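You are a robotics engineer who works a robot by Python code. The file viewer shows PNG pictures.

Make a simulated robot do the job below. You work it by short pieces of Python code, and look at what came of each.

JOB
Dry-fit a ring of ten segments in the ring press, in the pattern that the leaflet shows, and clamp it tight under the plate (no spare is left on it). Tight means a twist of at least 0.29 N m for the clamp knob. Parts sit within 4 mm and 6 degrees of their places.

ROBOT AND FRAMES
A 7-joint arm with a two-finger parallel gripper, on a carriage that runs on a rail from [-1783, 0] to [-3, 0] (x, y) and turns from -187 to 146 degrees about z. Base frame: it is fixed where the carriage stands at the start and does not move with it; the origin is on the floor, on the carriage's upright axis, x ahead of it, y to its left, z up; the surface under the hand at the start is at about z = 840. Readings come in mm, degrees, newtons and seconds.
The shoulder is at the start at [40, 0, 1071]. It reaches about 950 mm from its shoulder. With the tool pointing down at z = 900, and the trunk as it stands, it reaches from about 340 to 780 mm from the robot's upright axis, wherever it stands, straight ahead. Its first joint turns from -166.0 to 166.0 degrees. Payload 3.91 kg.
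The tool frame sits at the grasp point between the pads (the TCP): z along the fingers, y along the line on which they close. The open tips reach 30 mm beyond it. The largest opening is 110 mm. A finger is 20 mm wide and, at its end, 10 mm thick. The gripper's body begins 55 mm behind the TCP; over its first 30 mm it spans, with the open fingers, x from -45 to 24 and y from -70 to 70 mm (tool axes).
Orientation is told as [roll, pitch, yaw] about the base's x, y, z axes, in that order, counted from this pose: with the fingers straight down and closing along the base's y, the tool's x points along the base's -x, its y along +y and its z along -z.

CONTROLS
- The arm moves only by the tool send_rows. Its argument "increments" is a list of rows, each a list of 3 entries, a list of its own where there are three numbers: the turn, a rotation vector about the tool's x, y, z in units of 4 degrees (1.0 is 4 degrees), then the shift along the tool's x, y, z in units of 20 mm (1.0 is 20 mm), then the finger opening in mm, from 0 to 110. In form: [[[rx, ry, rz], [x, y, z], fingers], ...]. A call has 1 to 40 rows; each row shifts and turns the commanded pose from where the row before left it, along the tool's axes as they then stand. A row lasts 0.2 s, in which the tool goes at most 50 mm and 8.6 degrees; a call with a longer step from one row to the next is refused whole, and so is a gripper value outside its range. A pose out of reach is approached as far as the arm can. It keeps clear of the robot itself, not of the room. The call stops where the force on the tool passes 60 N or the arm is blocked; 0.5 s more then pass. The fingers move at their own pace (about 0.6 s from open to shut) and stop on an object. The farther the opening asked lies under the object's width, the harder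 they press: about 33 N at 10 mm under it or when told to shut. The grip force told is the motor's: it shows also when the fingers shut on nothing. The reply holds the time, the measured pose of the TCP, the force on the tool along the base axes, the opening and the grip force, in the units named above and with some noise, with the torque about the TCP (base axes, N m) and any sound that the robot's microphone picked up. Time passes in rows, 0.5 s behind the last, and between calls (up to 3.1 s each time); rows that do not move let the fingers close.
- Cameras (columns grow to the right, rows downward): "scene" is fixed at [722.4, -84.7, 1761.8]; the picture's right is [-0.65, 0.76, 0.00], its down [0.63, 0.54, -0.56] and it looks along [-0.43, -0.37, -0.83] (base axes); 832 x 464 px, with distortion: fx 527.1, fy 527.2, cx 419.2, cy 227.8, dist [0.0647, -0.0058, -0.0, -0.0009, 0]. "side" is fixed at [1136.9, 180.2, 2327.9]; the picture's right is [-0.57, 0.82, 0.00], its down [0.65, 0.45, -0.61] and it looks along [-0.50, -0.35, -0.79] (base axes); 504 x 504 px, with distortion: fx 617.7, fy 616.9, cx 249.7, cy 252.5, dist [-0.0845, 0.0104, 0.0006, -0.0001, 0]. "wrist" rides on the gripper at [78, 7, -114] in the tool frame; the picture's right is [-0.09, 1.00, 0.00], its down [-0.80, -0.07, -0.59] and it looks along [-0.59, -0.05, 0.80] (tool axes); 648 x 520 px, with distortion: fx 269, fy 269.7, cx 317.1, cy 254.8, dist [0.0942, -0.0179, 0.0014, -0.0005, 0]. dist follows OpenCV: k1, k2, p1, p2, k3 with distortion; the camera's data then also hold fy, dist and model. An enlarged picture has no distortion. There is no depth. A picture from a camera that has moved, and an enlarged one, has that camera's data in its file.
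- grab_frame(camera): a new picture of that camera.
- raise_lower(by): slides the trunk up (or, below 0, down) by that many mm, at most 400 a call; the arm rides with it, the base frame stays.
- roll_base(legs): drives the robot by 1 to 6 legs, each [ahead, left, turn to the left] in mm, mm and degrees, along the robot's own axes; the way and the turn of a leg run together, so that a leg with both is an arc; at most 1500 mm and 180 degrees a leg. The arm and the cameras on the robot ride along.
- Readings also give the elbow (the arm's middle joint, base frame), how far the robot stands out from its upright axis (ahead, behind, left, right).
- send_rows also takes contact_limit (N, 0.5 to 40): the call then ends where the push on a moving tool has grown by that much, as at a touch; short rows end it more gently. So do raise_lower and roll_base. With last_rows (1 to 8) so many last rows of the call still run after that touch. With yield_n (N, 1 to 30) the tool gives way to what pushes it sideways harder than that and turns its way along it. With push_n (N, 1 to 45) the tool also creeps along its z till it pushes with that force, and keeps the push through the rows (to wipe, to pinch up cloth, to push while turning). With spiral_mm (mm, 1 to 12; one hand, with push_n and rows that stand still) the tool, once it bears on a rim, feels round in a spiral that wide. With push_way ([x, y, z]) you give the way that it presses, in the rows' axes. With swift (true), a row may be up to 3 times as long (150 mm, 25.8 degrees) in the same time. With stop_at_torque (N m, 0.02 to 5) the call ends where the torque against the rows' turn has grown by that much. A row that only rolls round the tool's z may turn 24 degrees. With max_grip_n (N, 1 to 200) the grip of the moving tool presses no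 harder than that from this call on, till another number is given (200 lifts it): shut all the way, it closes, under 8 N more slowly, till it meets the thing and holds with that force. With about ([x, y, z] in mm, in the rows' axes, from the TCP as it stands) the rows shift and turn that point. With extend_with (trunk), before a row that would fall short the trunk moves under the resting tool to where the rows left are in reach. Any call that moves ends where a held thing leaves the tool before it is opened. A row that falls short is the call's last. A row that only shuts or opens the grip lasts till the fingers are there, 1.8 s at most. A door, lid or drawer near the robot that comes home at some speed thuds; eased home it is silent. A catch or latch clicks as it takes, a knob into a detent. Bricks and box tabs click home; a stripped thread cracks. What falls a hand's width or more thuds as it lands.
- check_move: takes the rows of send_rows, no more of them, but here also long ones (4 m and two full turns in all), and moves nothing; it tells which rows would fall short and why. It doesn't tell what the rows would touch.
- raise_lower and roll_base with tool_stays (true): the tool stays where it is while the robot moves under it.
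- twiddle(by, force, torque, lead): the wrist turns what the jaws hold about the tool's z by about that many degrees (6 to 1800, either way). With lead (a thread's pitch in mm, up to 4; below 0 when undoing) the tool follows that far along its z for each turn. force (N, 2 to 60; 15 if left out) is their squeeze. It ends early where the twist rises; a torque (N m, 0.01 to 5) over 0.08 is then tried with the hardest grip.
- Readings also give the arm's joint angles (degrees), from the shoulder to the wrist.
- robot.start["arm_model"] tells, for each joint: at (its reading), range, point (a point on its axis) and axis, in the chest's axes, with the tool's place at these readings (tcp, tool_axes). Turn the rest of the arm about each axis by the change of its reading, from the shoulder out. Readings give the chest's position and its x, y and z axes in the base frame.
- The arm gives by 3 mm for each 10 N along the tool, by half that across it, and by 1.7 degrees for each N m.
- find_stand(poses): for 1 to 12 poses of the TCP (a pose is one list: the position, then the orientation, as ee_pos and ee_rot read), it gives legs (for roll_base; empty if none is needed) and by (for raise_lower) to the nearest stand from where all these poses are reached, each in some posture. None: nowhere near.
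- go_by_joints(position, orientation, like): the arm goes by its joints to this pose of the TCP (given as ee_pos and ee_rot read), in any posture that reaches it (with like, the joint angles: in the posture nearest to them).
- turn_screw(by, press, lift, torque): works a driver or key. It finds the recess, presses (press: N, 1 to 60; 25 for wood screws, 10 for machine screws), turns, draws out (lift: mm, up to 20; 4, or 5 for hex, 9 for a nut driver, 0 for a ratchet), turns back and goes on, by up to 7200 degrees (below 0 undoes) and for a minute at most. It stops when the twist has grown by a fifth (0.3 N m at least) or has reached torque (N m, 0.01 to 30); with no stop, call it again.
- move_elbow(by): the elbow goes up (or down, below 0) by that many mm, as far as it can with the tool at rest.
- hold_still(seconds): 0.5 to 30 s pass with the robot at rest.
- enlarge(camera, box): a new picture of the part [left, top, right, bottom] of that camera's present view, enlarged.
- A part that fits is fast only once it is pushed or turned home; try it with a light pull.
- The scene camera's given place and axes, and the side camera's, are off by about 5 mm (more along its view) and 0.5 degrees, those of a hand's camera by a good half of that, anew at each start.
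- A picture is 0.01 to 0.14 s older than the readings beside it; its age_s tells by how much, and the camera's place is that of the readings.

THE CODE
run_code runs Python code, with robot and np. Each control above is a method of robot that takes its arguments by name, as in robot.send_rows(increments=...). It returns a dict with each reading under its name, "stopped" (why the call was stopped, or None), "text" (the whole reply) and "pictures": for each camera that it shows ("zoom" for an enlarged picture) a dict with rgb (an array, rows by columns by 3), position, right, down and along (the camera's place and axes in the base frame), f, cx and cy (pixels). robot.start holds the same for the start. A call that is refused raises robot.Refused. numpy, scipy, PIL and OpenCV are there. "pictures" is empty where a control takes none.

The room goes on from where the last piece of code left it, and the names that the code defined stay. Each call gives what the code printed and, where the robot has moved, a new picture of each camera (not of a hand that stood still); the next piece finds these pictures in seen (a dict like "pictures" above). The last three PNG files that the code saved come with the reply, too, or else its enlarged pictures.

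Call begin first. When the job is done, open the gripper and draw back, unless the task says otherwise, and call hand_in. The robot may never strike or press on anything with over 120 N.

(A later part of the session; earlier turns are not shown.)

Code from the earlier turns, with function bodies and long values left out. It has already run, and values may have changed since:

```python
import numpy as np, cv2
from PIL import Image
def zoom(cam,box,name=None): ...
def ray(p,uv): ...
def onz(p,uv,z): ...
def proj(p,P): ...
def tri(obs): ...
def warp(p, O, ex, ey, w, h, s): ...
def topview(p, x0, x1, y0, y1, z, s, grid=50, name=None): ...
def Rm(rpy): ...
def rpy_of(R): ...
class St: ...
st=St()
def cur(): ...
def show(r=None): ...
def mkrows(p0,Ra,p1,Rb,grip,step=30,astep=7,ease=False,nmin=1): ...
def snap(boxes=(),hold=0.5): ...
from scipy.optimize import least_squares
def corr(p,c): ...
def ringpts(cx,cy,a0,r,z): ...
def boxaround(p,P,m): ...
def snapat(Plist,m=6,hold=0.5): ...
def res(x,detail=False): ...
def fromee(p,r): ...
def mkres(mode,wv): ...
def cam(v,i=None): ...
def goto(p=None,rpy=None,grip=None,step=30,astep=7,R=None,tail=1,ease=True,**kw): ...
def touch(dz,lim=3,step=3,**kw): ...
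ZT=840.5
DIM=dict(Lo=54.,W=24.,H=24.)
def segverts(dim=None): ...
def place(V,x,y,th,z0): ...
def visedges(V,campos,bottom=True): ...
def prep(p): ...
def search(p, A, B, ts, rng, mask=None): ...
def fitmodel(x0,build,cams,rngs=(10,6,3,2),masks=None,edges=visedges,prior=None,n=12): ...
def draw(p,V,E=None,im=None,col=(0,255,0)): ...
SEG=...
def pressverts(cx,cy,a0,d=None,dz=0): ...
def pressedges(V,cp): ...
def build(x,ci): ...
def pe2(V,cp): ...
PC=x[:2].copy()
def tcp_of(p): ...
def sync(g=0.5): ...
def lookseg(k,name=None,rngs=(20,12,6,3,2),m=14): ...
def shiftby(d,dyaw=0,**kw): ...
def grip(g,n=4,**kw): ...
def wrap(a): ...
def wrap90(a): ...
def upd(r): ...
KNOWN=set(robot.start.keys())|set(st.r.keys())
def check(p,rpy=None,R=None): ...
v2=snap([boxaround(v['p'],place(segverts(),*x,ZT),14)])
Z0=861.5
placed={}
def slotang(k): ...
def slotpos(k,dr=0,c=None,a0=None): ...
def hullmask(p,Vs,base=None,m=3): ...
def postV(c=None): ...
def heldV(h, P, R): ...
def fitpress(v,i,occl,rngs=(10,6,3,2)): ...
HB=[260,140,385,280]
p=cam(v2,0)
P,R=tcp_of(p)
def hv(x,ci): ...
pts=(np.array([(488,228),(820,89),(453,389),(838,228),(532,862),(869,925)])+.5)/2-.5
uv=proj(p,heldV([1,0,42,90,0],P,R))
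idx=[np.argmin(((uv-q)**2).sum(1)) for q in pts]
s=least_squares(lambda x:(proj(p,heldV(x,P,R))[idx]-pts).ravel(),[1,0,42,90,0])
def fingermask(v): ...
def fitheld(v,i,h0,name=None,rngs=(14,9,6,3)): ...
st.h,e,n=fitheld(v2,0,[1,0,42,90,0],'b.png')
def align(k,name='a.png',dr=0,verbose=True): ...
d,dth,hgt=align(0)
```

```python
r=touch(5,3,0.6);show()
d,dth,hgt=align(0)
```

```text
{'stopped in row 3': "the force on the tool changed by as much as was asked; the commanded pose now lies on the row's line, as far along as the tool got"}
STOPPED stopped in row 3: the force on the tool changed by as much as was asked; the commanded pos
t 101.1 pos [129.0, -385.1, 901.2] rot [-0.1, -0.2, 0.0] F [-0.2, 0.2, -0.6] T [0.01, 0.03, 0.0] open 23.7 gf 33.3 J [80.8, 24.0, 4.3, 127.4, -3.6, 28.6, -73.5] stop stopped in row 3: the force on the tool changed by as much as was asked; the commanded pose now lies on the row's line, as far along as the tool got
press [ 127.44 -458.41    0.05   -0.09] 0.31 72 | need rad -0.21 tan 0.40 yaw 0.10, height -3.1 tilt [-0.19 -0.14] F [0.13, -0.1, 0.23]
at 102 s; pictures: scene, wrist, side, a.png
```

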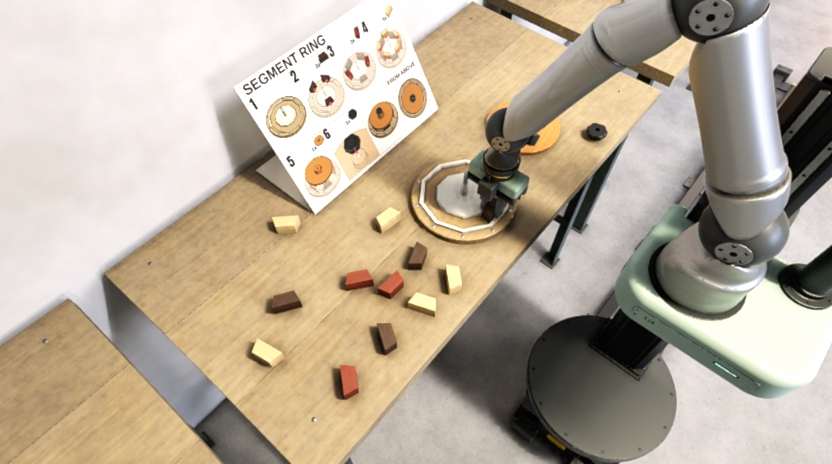

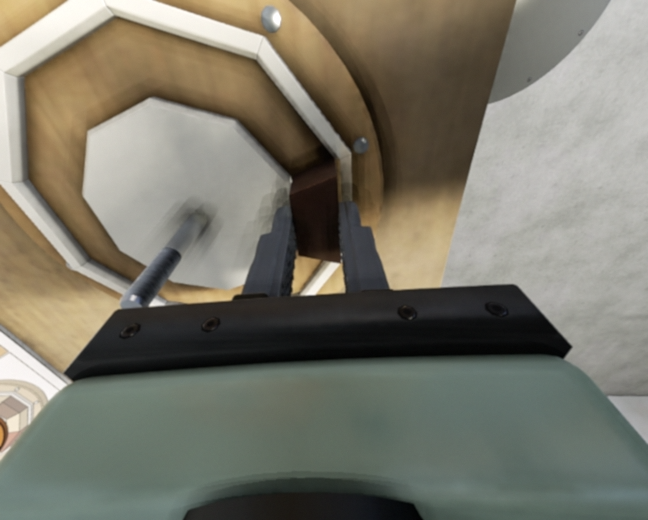

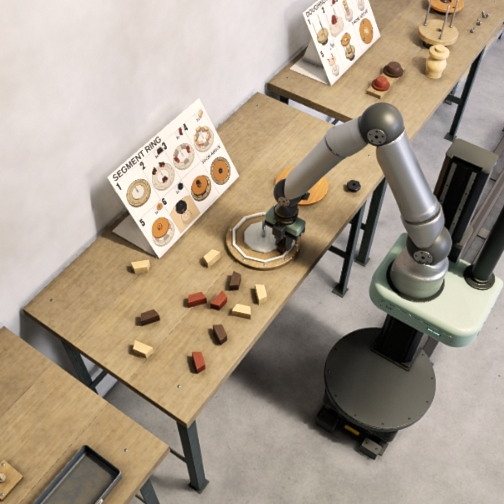

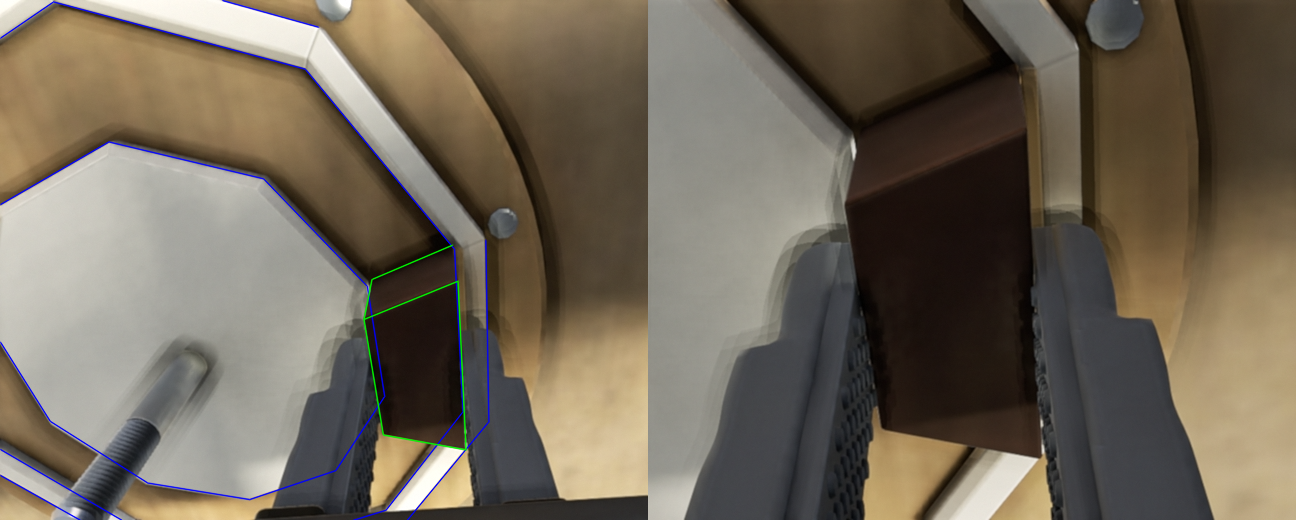

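```python
Z0=858.5;ZP=884.5
_known_upd=upd
def upd(r):
    st.r=r
    ex=[k for k in r if k not in KNOWN and not k.startswith('stopped')]
    if ex: print({k:r[k] for k in ex})
    return r
grip(36,4);show()
shiftby([0,0,20],step=6);shiftby([0,0,65],step=25)
placed[0]='D3'
def survey(name='a.png',ks=None):
    v=snapat([np.r_[ringpts(PC[0],PC[1],0,100,858),ringpts(PC[0],PC[1],0,90,887)]],m=3);p=cam(v,0)
    x,e,n=fitpress(v,0,[])
    print('press',np.round(x,2),round(e,2),n)
    Vp=pressverts(x[0],x[1],x[2],dz=x[3]);im=p['rgb'].copy();out={}
    for k in (ks or placed):
        others=[place(segverts(),*slotpos(j,0,x[:2],x[2]),slotang(j),Z0+x[3]) for j in placed if j!=k]
        def edges(V,cp): return [(4,5),(5,6),(6,7),(7,4)]
        try:
            y,e,n=fitmodel([*slotpos(k,0,x[:2],x[2]),slotang(k)+x[2]],lambda y,ci:place(segverts(),*y,Z0+x[3]),[p],(5,3,2),[hullmask(p,[postV(x[:2])],fingermask(v))],edges=edges,prior=lambda y:np.r_[y[:2]-slotpos(k,0,x[:2],x[2]),y[2]-slotang(k)]*0.1)
        except Exception as ex: print(k,'no fit');continue
        d=y[:2]-slotpos(k,0,x[:2],x[2]);a=np.radians(slotang(k))
        out[k]=(d@[np.cos(a),np.sin(a)],d@[-np.sin(a),np.cos(a)],wrap(y[2]-slotang(k)-x[2]))
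        print('slot',k,placed[k],'rad %.2f tan %.2f yaw %.2f'%out[k],round(e,2),n)
        draw(p,place(segverts(),*y,Z0+x[3]),edges(0,0),im=im)
    Image.fromarray(np.hstack([im,p['rgb']])).save(name)
    return out
goto([PC[0],PC[1]+10,1000],[0,0,-90],grip=100)
survey();
```

```text
t 102.7 pos [128.7, -384.6, 901.2] rot [-0.1, -0.2, 0.0] F [-0.8, 0.1, 0.6] T [0.0, 0.01, -0.03] open 35.6 gf 0.0 J [80.8, 23.9, 4.3, 127.4, -3.6, 28.6, -73.6] stop None
press [ 125.57 -458.41    0.11   -0.42] 0.11 239
slot 0 D3 rad 0.27 tan 0.72 yaw -0.25 0.29 48
at 110 s; pictures: scene, wrist, side, a.png
```

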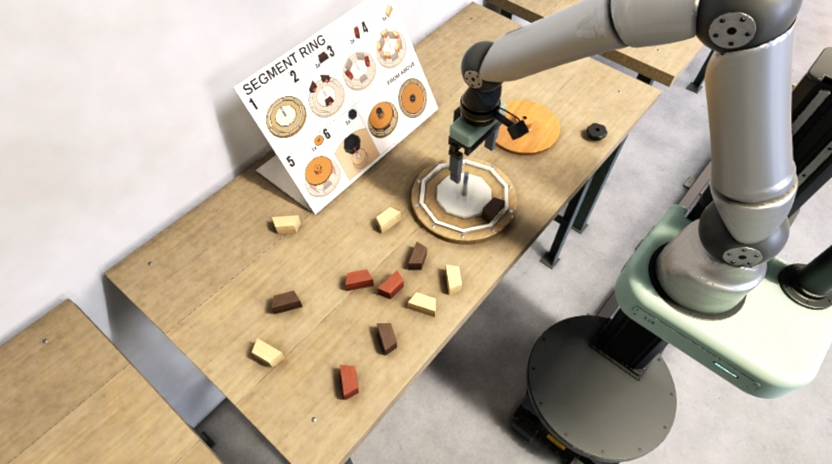

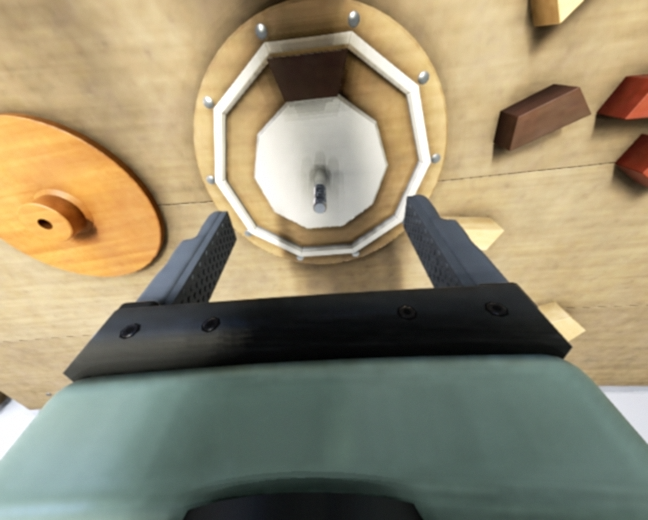

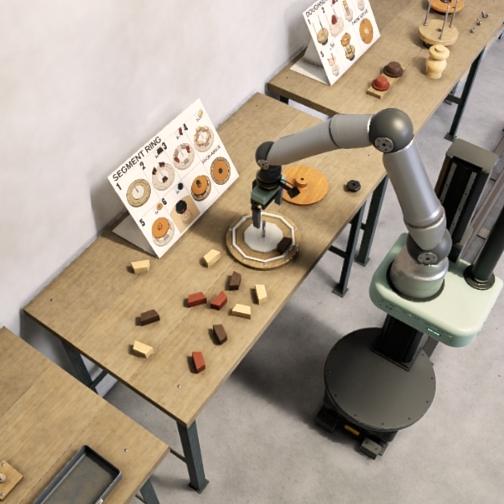

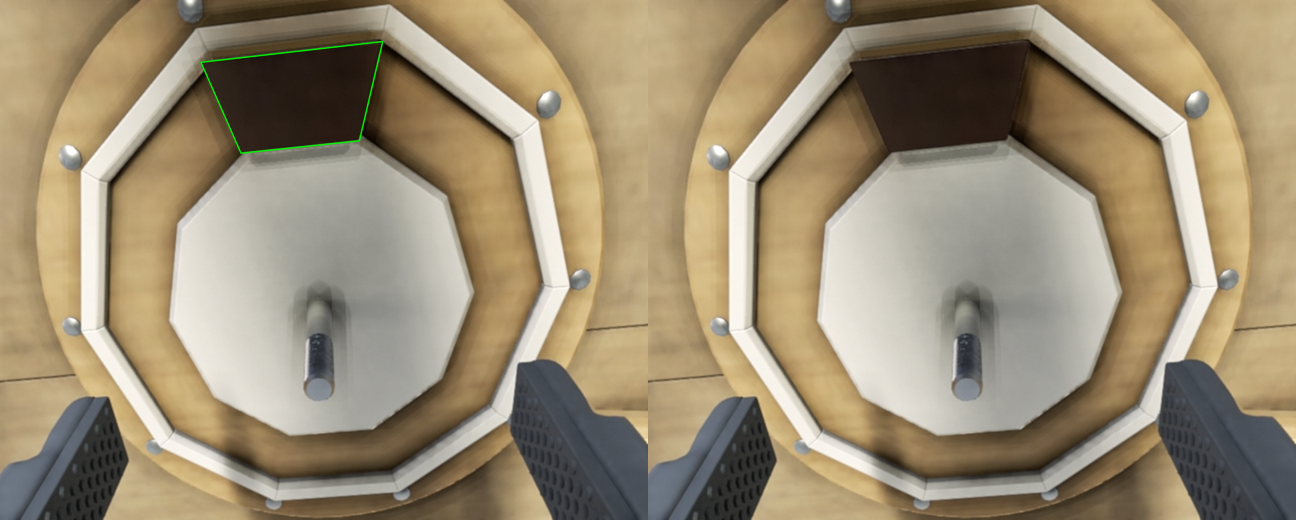

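```python
def closeup(k,name):
    V=place(segverts(),*slotpos(k),slotang(k),Z0)
    v=snapat([V],m=12);p=cam(v,0)
    top=topview(p,*(slotpos(k)[0]+np.array([-45,45])),*(slotpos(k)[1]+np.array([-35,35])),Z0+28,8,grid=10)
    low=topview(p,*(slotpos(k)[0]+np.array([-45,45])),*(slotpos(k)[1]+np.array([-35,35])),867,8,grid=10)
    Image.fromarray(np.hstack([top,low])).save(name)
s=slotpos(0)
goto([s[0]-7,s[1]-72,985],[0,0,-90],grip=100)
closeup(0,'a.png')
survey('b.png');
```

```text
press [ 125.81 -458.24    0.      0.42] 0.12 237
slot 0 D3 rad 0.51 tan 0.68 yaw -0.08 0.2 48
at 112 s; pictures: scene, wrist, side, a.png, b.png
```

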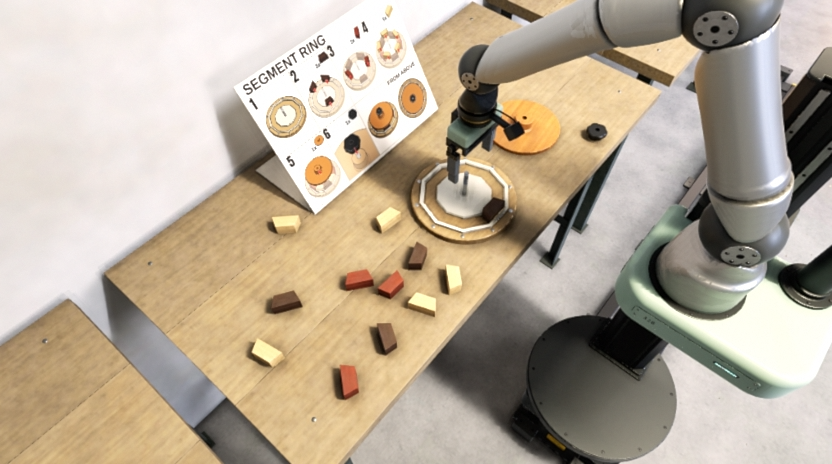

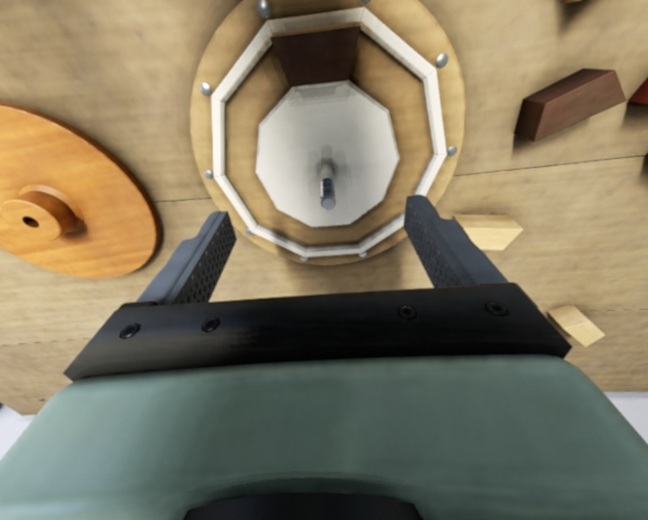

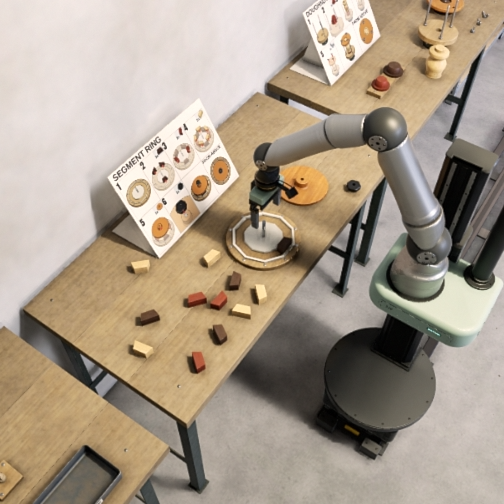

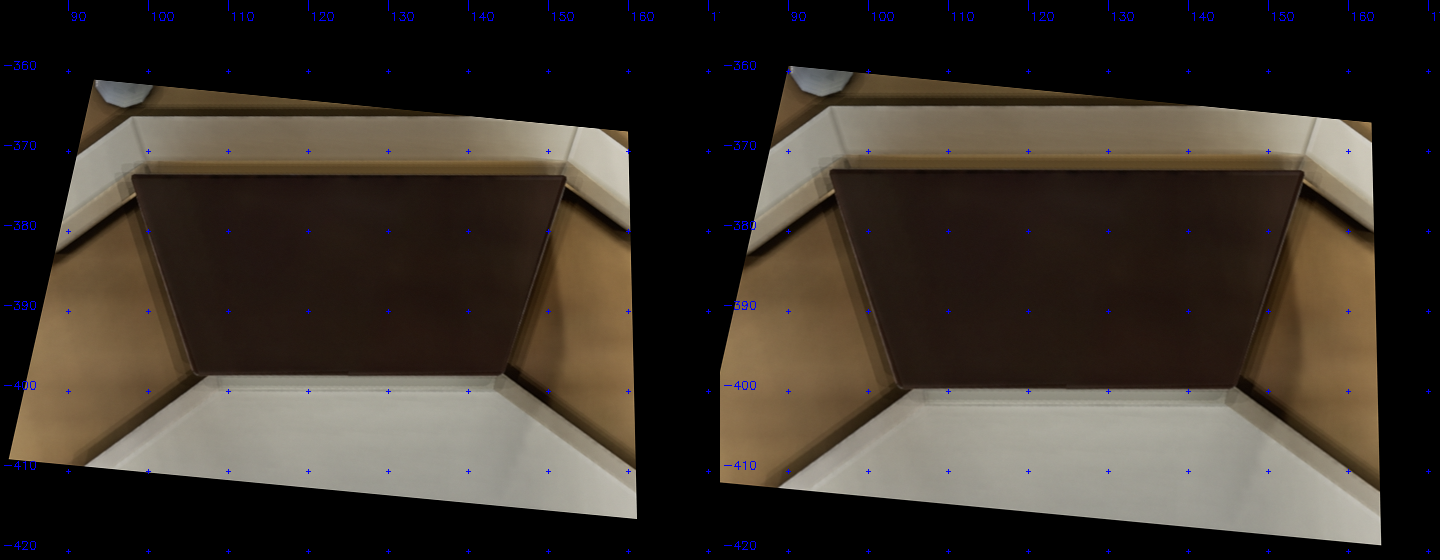

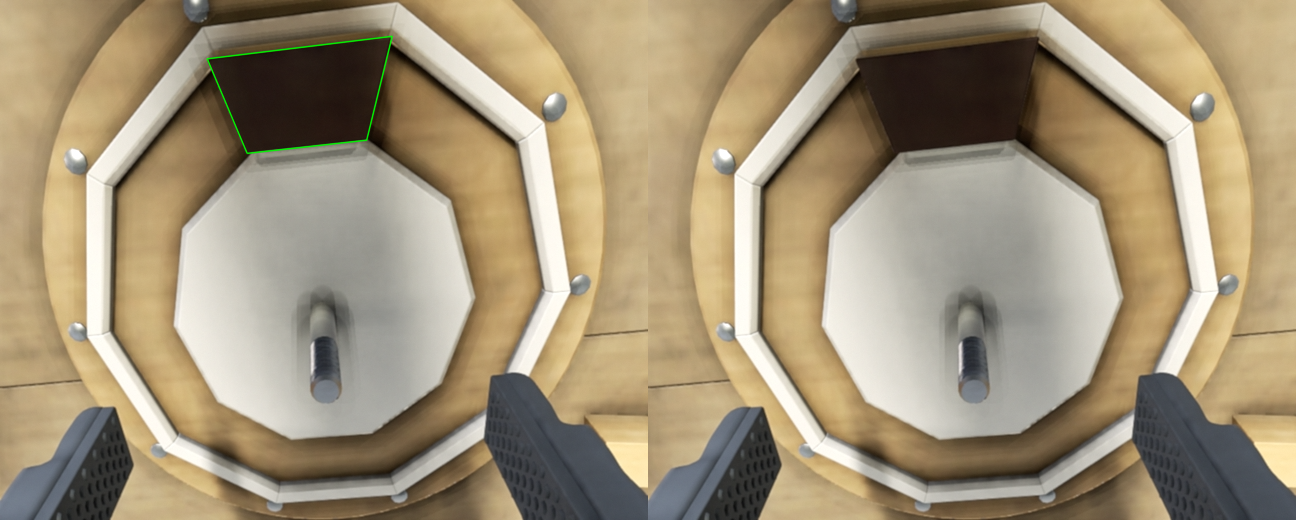

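```python
ZC=980
def travel(p,yaw,**kw):
    # turn through the yaw range that joint 7 allows (st.yaw is unwrapped)
    p=np.array(p,float);p0=st.cp.copy();y0=st.yaw;n=int(np.ceil(abs(yaw-y0)/120)) or 1
    for i in range(1,n+1):
        goto(p0+(p-p0)*i/n,[0,0,y0+(yaw-y0)*i/n],astep=8,**kw)
    st.yaw=yaw
st.yaw=-90
def elbowcheck():
    if abs(st.r['joint angles'][2])>35:
        upd(robot.move_elbow(by=200));print('elbow raised',st.r['joint angles'])
def pick(k,yaw,op=42):
    x=SEG[k]
    travel([x[0],x[1],ZC],yaw,grip=op);sync();elbowcheck()
    goto([x[0],x[1],915],[0,0,yaw],step=18)
    x,P,R,v=lookseg(k,'a.png')
    assert np.linalg.norm(x[:2]-SEG[k][:2])<6 and abs(wrap(x[2]-SEG[k][2]))<6
    SEG[k]=tuple(x)
    shiftby([x[0]-P[0],x[1]-P[1],903-P[2]],wrap90(x[2]-90-rpy_of(R)[2]),step=8)
    r=shiftby([0,0,ZP-903],step=4,ease=False,contact_limit=5)
    assert not r['stopped']
    x,P,R,v=lookseg(k,'a.png',rngs=(14,8,4,2))
    assert np.linalg.norm(x[:2]-P[:2])<4
    grip(0,5);r=upd(robot.hold_still(seconds=.5));show()
    assert 22<r['opening']<26
    zz=(P[2]+r['ee_pos'][2])/2-ZT-0.7
    sgn=90 if abs(wrap(x[2]-90-yaw))<90 else -90
    shiftby([0,0,15],step=6);shiftby([0,0,45],step=20)
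    v=snap([HB]);st.vh=v
    st.h,e,n=fitheld(v,0,[(R.T@(np.r_[x[:2],P[2]]-P))[0],0,zz,sgn,0],'b.png');print('held',np.round(st.h,2),'z prior',round(zz,1),round(e,2),n)
    st.h[0]+=BIAS;st.held=k
    goto([st.cp[0],st.cp[1],ZC])
BIAS=0.9
def hover(k,yaw,dr=0,hh=32):
    s=slotpos(k,dr)
    travel([s[0],s[1],ZC],yaw);sync();elbowcheck()
    off=Rm([0,0,yaw])@np.r_[st.h[:2],0]
    goto([s[0]-off[0],s[1]-off[1],Z0+st.h[2]+hh],[0,0,yaw],step=15);show()
    return align(k,'c.png',dr)
pick('D2',23)
d,dth,hgt=hover(4,-36,hh=20)
```

```text
D2 [ 307.96 -433.18  -66.73] err 0.49 70 tcp [ 305.8 -434.   916.1] [-0.   0.1 22.7] rel(tool) [-2.34 -0.13 -0.  ]
D2 [ 308.26 -433.46  -67.12] err 0.25 70 tcp [ 308.8 -433.5  884.1] [-0.1  0.  23.2] rel(tool) [ 0.52  0.28 -0.  ]
t 122.3 pos [309.6, -433.2, 884.5] rot [-0.1, -0.1, 23.2] F [-0.1, -0.2, 0.6] T [0.01, 0.02, 0.01] open 23.7 gf 33.0 J [68.6, 38.0, 13.6, 105.0, -13.4, 38.7, -70.4] stop None
held [  0.25  -0.16  43.71 -90.     0.34] z prior 43.1 0.08 53
t 130.6 pos [85.3, -516.9, 921.9] rot [-0.1, -0.3, -36.2] F [0.4, -0.3, 0.5] T [0.0, 0.05, 0.0] open 23.7 gf 32.9 J [85.0, 34.2, 0.0, 102.7, 0.1, 43.0, -48.9] stop None
press [ 126.43 -458.4     0.05   -0.43] 0.32 94 | need rad 0.38 tan 0.10 yaw 0.23, height 19.9 tilt [-0.04 -0.04] F [0.07, -0.25, -0.12]
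at 131 s; pictures: scene, wrist, side, a.png, b.png, c.png
```

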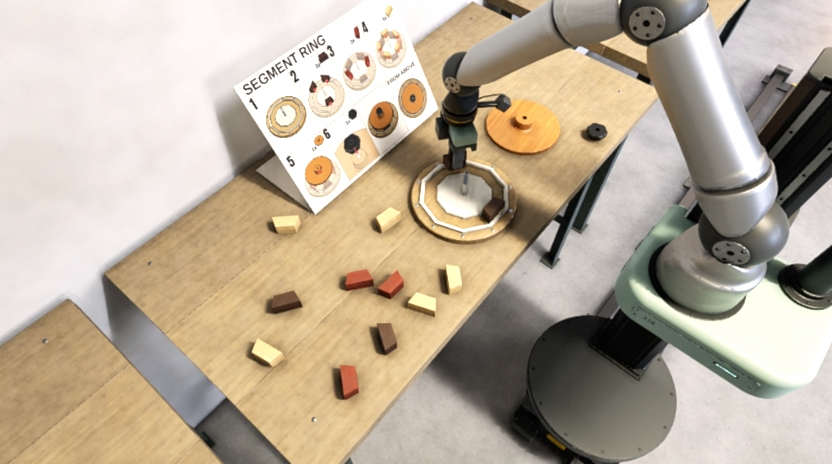

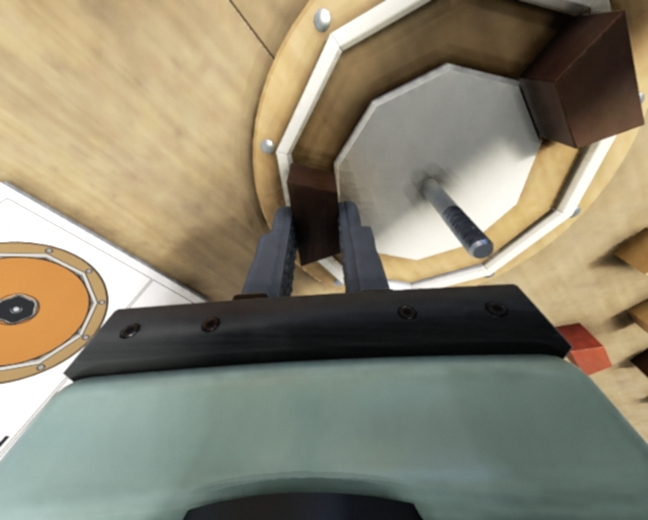

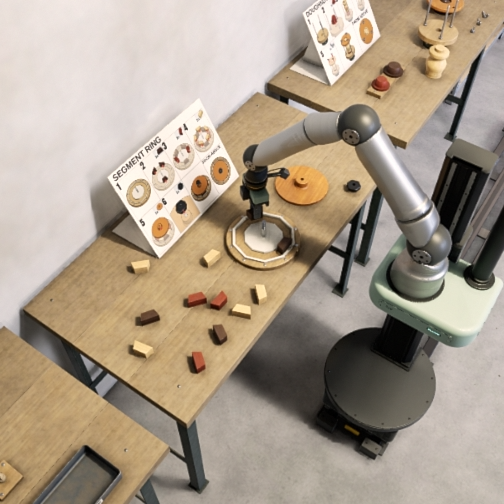

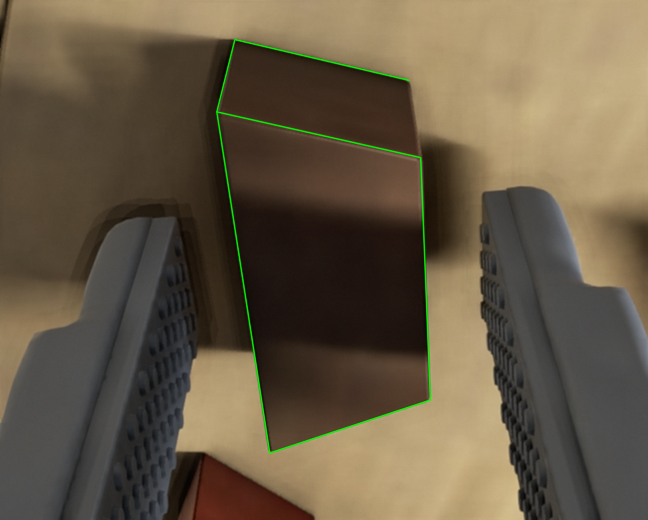

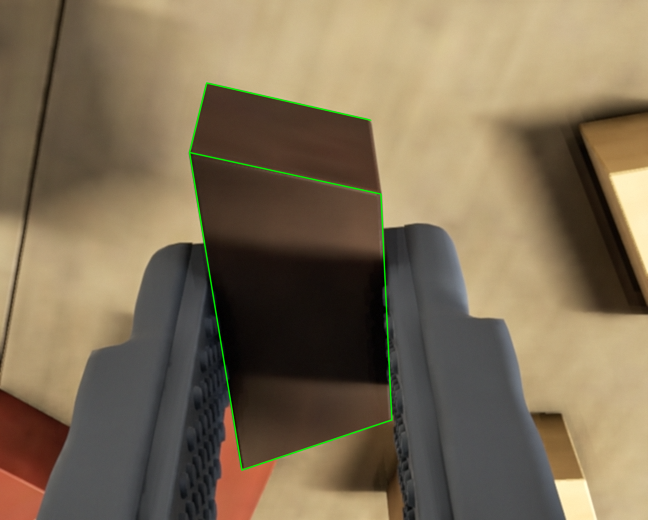

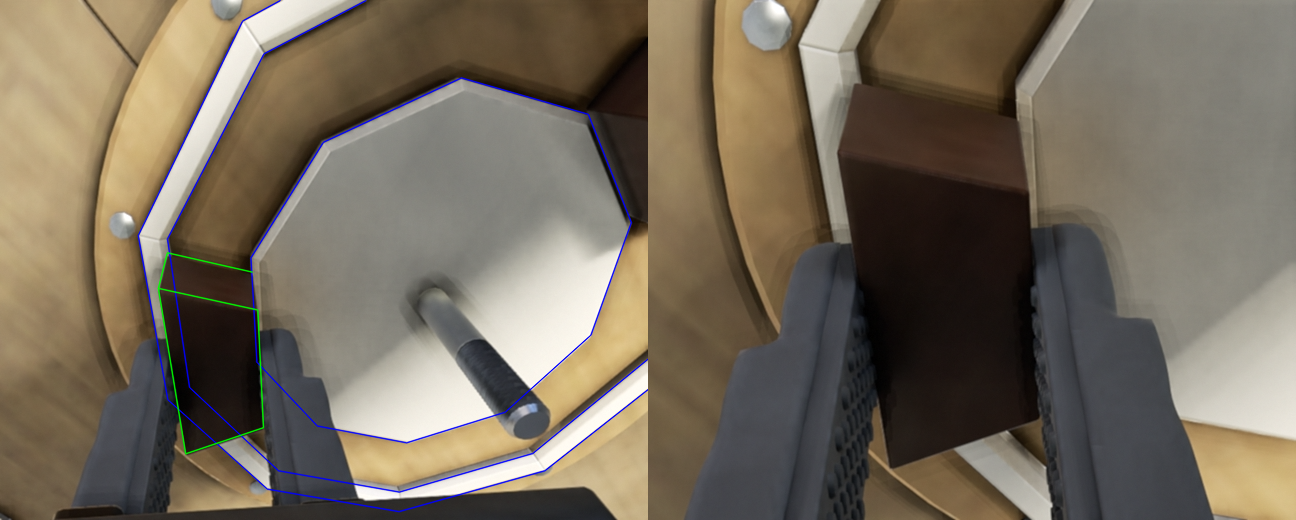

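```python
def lower(k,d,dth,hgt,dr=0.2):
    shiftby([d[0],d[1],12-hgt],dth,step=5)
    for i in range(3):
        d,dth,hgt=align(k,None,dr)
        if np.linalg.norm(d)<0.45: break
        shiftby([d[0],d[1],0],dth,step=5)
    r=touch(hgt-2.5,4,1.2)
    d,dth,hgt=align(k,None,dr)
    if r['stopped']: return False
    if np.linalg.norm(d)>0.4:
        shiftby([d[0],d[1],0],0,step=.4,ease=False,contact_limit=3)
    r=touch(hgt+3,3,0.7);show()
    d,dth,hgt=align(k,'c.png',dr)
    return bool(r['stopped']) and abs(hgt)<1.6
def release(k):
    grip(35,4)
    shiftby([0,0,20],step=6);goto([st.cp[0],st.cp[1],ZC],step=25)
    placed[k]=st.held
ok=lower(4,d,dth,hgt);print(ok)
if ok:
    release(4);travel([PC[0],PC[1]+10,1000],-90,grip=100);survey()
```

```text
press [ 126.28 -459.24    0.1    -0.23] 0.23 82 | need rad -0.44 tan 0.31 yaw -0.30, height 13.0 tilt [-0.12 -0.13] F [-0.24, -0.19, -0.25]
press [ 126.52 -459.      0.02   -0.01] 0.17 90 | need rad -0.44 tan 0.24 yaw 0.17, height 13.0 tilt [-0.1  -0.04] F [-0.09, -0.09, -0.6]
press [ 127.01 -459.36    0.01   -0.28] 0.21 90 | need rad -0.02 tan -0.48 yaw 0.14, height 11.9 tilt [-0.12 -0.03] F [0.1, 0.54, -0.63]
press [ 126.82 -458.41    0.01    0.05] 0.14 73 | need rad 0.62 tan 0.53 yaw -0.37, height 2.5 tilt [-0.12 -0.1 ] F [-0.22, 0.25, -0.51]
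STOPPED stopped in row 8: the force on the tool changed by as much as was asked; the commanded pos
t 141.0 pos [84.7, -518.4, 901.3] rot [0.0, -0.1, -35.7] F [-1.5, 0.0, 0.3] T [-0.01, -0.01, 0.01] open 23.7 gf 32.9 J [85.1, 36.3, 0.1, 102.8, 0.1, 40.8, -49.5] stop stopped in row 8: the force on the tool changed by as much as was asked; the commanded pose now lies on the row's line, as far along as the tool got
press [ 126.7  -458.86   -0.07   -0.5 ] 0.18 59 | need rad -0.32 tan -0.26 yaw -0.39, height -0.0 tilt [-0.05 -0.13] F [0.03, -0.05, 0.29]
True
press [ 126.51 -458.1     0.08   -0.01] 0.12 215
slot 0 D3 rad 0.51 tan 0.69 yaw 0.17 0.29 47
slot 4 D2 rad 2.13 tan 0.09 yaw 0.17 0.16 47
at 148 s; pictures: scene, wrist, side, c.png, a.png
```

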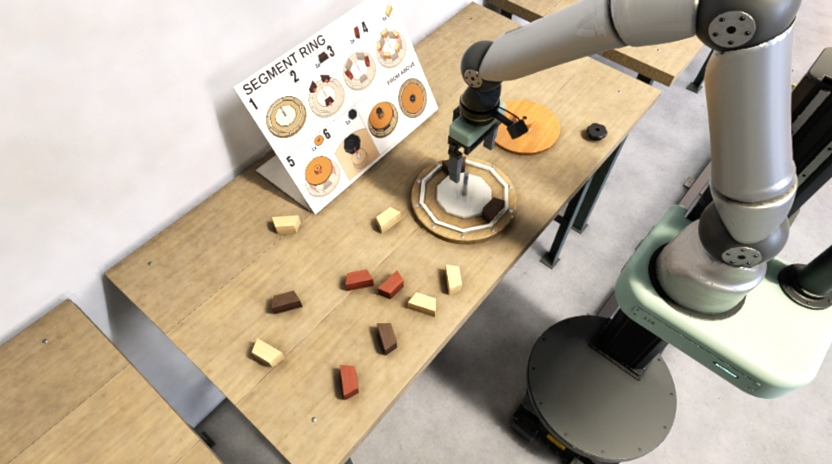

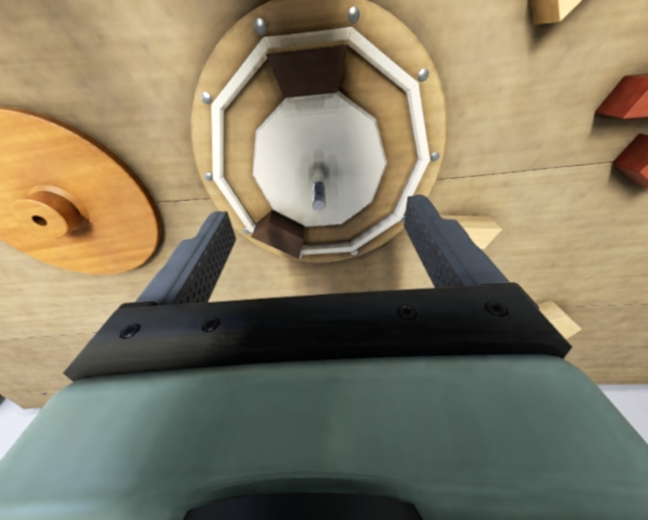

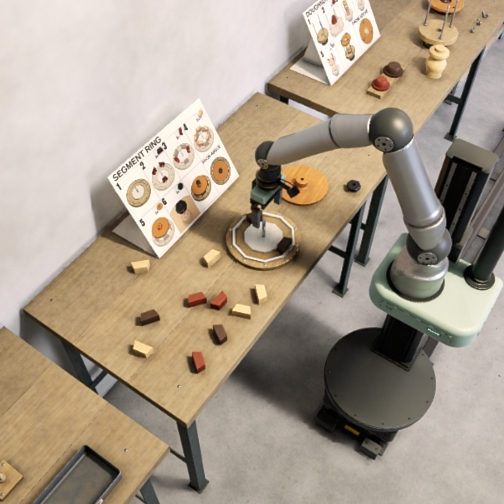

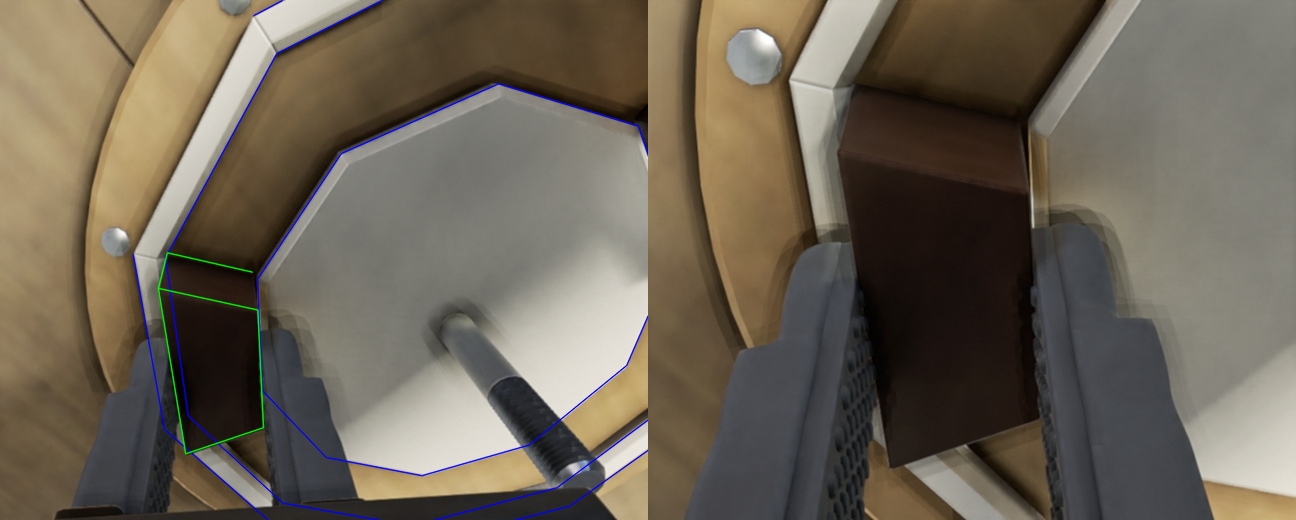

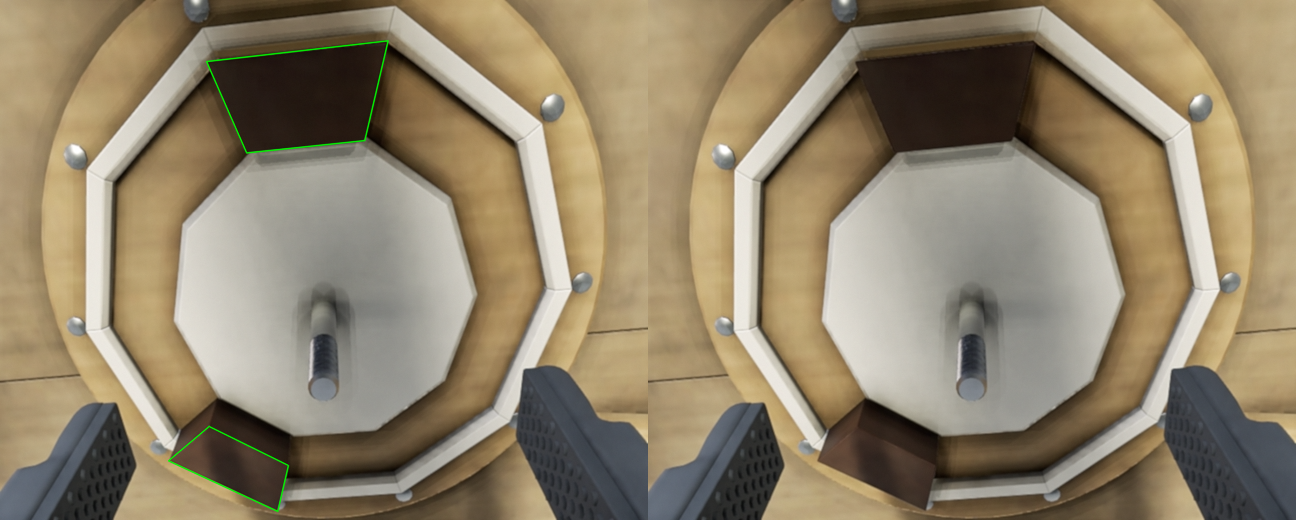

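```python
pick('D1',-121.5)
d,dth,hgt=hover(6,-144,hh=20)
ok=lower(6,d,dth,hgt);print(ok)
if ok:
    release(6);travel([PC[0],PC[1]+10,1000],-90,grip=100)
    Z0+=2.5;survey();Z0-=2.5
```

```text
D1 [ 471.48 -368.61  -31.57] err 0.3 71 tcp [ 473.  -367.3  915.7] [  -0.2   -0.1 -121.6] rel(tool) [-1.92 -0.56  0.  ]
D1 [ 471.25 -367.74  -31.59] err 0.39 67 tcp [ 471.8 -367.9  884. ] [  -0.2   -0.1 -121.7] rel(tool) [-0.18 -0.57  0.  ]
t 158.3 pos [472.2, -367.7, 884.4] rot [0.2, -0.2, -121.7] F [1.4, 0.2, 0.3] T [-0.02, 0.03, 0.02] open 23.6 gf 32.9 J [34.0, 43.9, -9.0, 92.3, 8.7, 44.3, 74.9] stop None
held [-0.07  0.04 43.04 90.15 -0.02] z prior 43.0 0.41 53
t 167.7 pos [167.7, -516.1, 920.6] rot [0.0, 0.2, -144.3] F [-0.8, -0.1, 0.9] T [0.01, -0.02, -0.01] open 23.6 gf 33.1 J [62.4, 37.2, -18.4, 99.8, 15.9, 45.6, 55.7] stop None
press [ 126.96 -459.3    -0.05    0.29] 0.23 97 | need rad 1.07 tan -0.65 yaw 0.41, height 19.2 tilt [0.09 0.15] F [-0.14, 0.31, -0.24]
press [ 126.75 -457.86   -0.02    0.61] 0.28 90 | need rad 0.14 tan -1.64 yaw -0.10, height 12.2 tilt [0.13 0.14] F [-0.04, -0.05, -0.29]
press [ 127.23 -458.8    -0.07    0.16] 0.22 92 | need rad -0.09 tan -0.06 yaw -0.14, height 12.2 tilt [0.13 0.11] F [0.6, 0.05, -0.23]
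press [ 127.11 -458.1    -0.07   -0.02] 0.34 81 | need rad 0.27 tan 0.61 yaw -0.12, height 2.8 tilt [0.08 0.16] F [-0.04, -0.16, 0.12]
STOPPED stopped in row 7: the force on the tool changed by as much as was asked; the commanded pos
t 176.1 pos [168.8, -517.5, 902.8] rot [0.1, 0.1, -143.8] F [0.3, -0.6, 0.2] T [0.02, -0.01, -0.02] open 23.5 gf 33.3 J [62.9, 39.1, -17.8, 99.8, 16.6, 43.6, 54.8] stop stopped in row 7: the force on the tool changed by as much as was asked; the commanded pose now lies on the row's line, as far along as the tool got
press [ 126.5  -457.9    -0.08    1.11] 0.33 76 | need rad -0.22 tan -0.39 yaw -0.12, height 0.1 tilt [0.06 0.11] F [-0.37, -0.32, 0.23]
True
press [ 126.92 -458.34    0.14   -0.24] 0.11 183
slot 0 D3 rad 0.34 tan 0.35 yaw -0.25 0.53 46
slot 4 D2 rad 0.61 tan -0.51 yaw -0.45 0.35 47
slot 6 D1 rad 0.71 tan 0.69 yaw 1.41 0.3 44
at 184 s; pictures: scene, wrist, side, b.png, c.png, a.png
```

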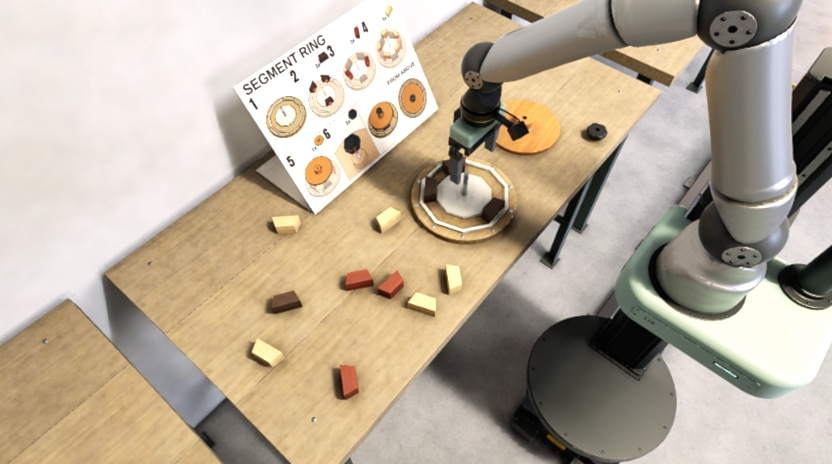

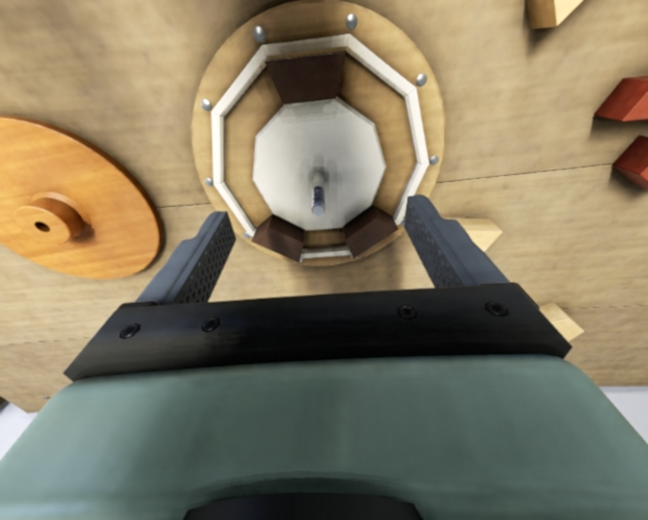

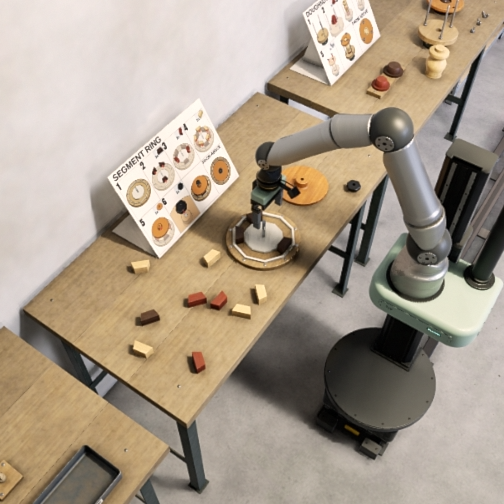

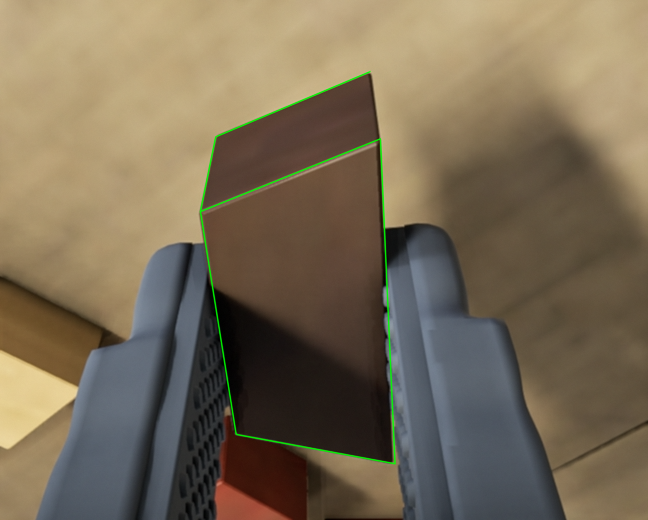

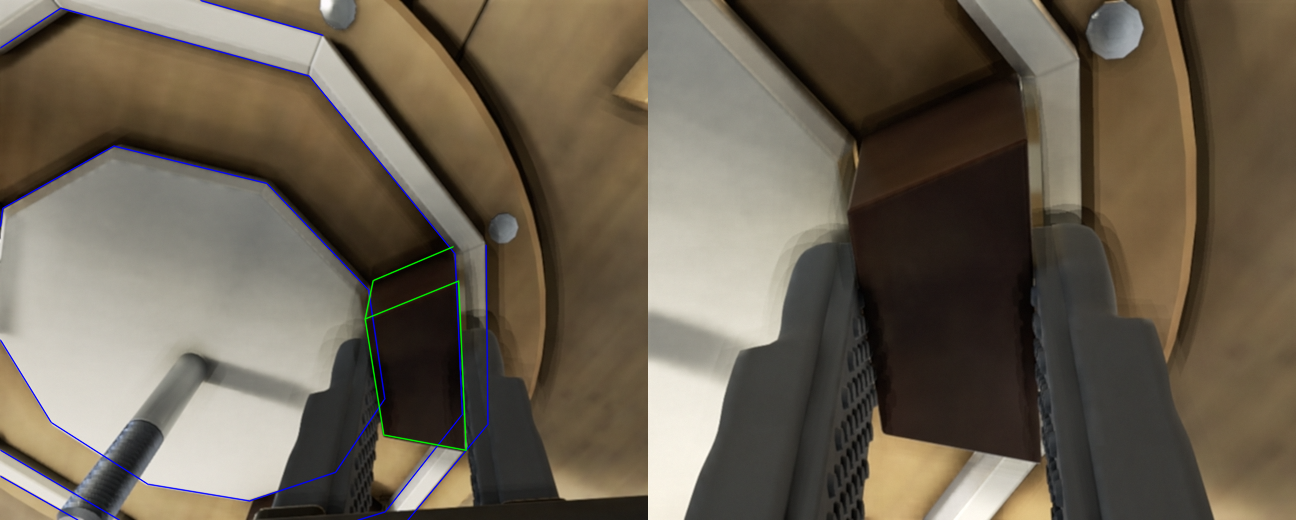

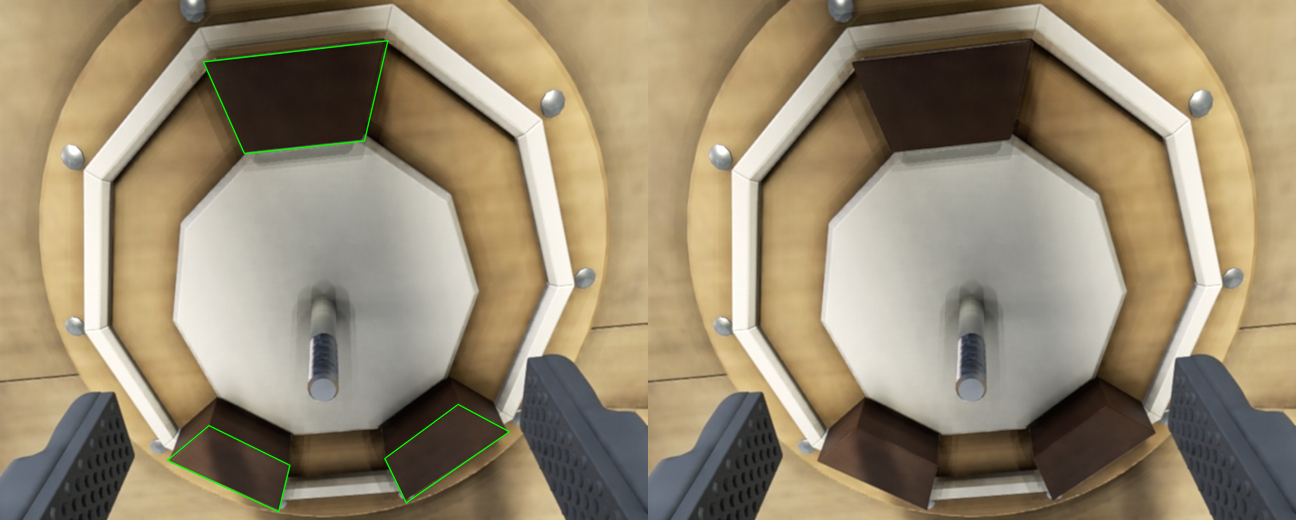

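```python
def surv():
    global Z0
    travel([PC[0],PC[1]+10,1000],-90,grip=100)
    Z0+=2.5
    try: return survey()
    finally: Z0-=2.5
pick('R3',-37,op=40)
d,dth,hgt=hover(8,-72,hh=20)
ok=lower(8,d,dth,hgt);print(ok)
if ok: release(8)
```

```text
R3 [ 422.74 -490.65   53.13] err 0.25 72 tcp [ 424.  -490.5  914.4] [  0.2   0.2 -37.4] rel(tool) [ 0.93 -0.86  0.  ]
R3 [ 423.6  -490.8    53.36] err 0.55 71 tcp [ 423.6 -490.9  885.1] [  0.1  -0.4 -36.9] rel(tool) [ 0.09  0.08 -0.  ]
t 193.8 pos [423.8, -490.9, 885.5] rot [0.1, -0.4, -36.3] F [-0.2, -0.2, 0.4] T [-0.01, 0.0, 0.02] open 23.7 gf 33.1 J [54.4, 50.3, 3.8, 78.4, -3.5, 51.1, -13.5] stop None
held [ 0.3  -0.05 44.3  89.99  0.16] z prior 44.1 0.14 53
t 202.2 pos [195.5, -435.0, 922.8] rot [0.2, -0.2, -72.3] F [-0.4, 0.3, -0.6] T [0.0, 0.02, 0.01] open 23.7 gf 33.2 J [66.9, 28.0, -4.5, 114.2, 3.9, 37.7, -1.6] stop None
press [ 127.84 -458.18    0.03    0.41] 0.3 70 | need rad 0.37 tan -1.59 yaw 0.28, height 19.6 tilt [ 0.22 -0.16] F [0.13, -0.41, 0.05]
press [ 126.39 -459.17    0.09   -0.03] 0.27 66 | need rad 0.90 tan 0.68 yaw -0.12, height 11.1 tilt [0.13 0.32] F [-0.1, -0.13, -0.41]
press [ 127.79 -458.54    0.16    0.64] 0.37 67 | need rad -0.54 tan -0.87 yaw -0.04, height 11.0 tilt [0.1  0.27] F [0.02, -0.12, -0.45]
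press [ 127.07 -458.75    0.11   -0.41] 0.29 67 | need rad 0.02 tan 0.37 yaw -0.10, height 10.8 tilt [0.1  0.32] F [0.23, 0.26, -0.06]
press [ 127.49 -459.13    0.16    0.31] 0.22 50 | need rad 0.11 tan 0.25 yaw -0.08, height 2.9 tilt [0.13 0.35] F [0.18, -0.37, -0.57]
STOPPED stopped in row 7: the force on the tool changed by as much as was asked; the commanded pos
t 210.3 pos [196.1, -437.9, 903.1] rot [0.1, 0.3, -71.8] F [-0.1, -0.7, -0.1] T [-0.03, 0.0, -0.01] open 23.7 gf 33.0 J [66.9, 30.6, -4.4, 113.8, 4.0, 36.1, -2.1] stop stopped in row 7: the force on the tool changed by as much as was asked; the commanded pose now lies on the row's line, as far along as the tool got
press [ 126.95 -458.56    0.15    0.17] 0.31 46 | need rad 0.55 tan 0.80 yaw -0.03, height 0.3 tilt [0.11 0.3 ] F [0.1, 0.13, -0.09]
True
at 215 s; pictures: scene, wrist, side, a.png, b.png, c.png
```

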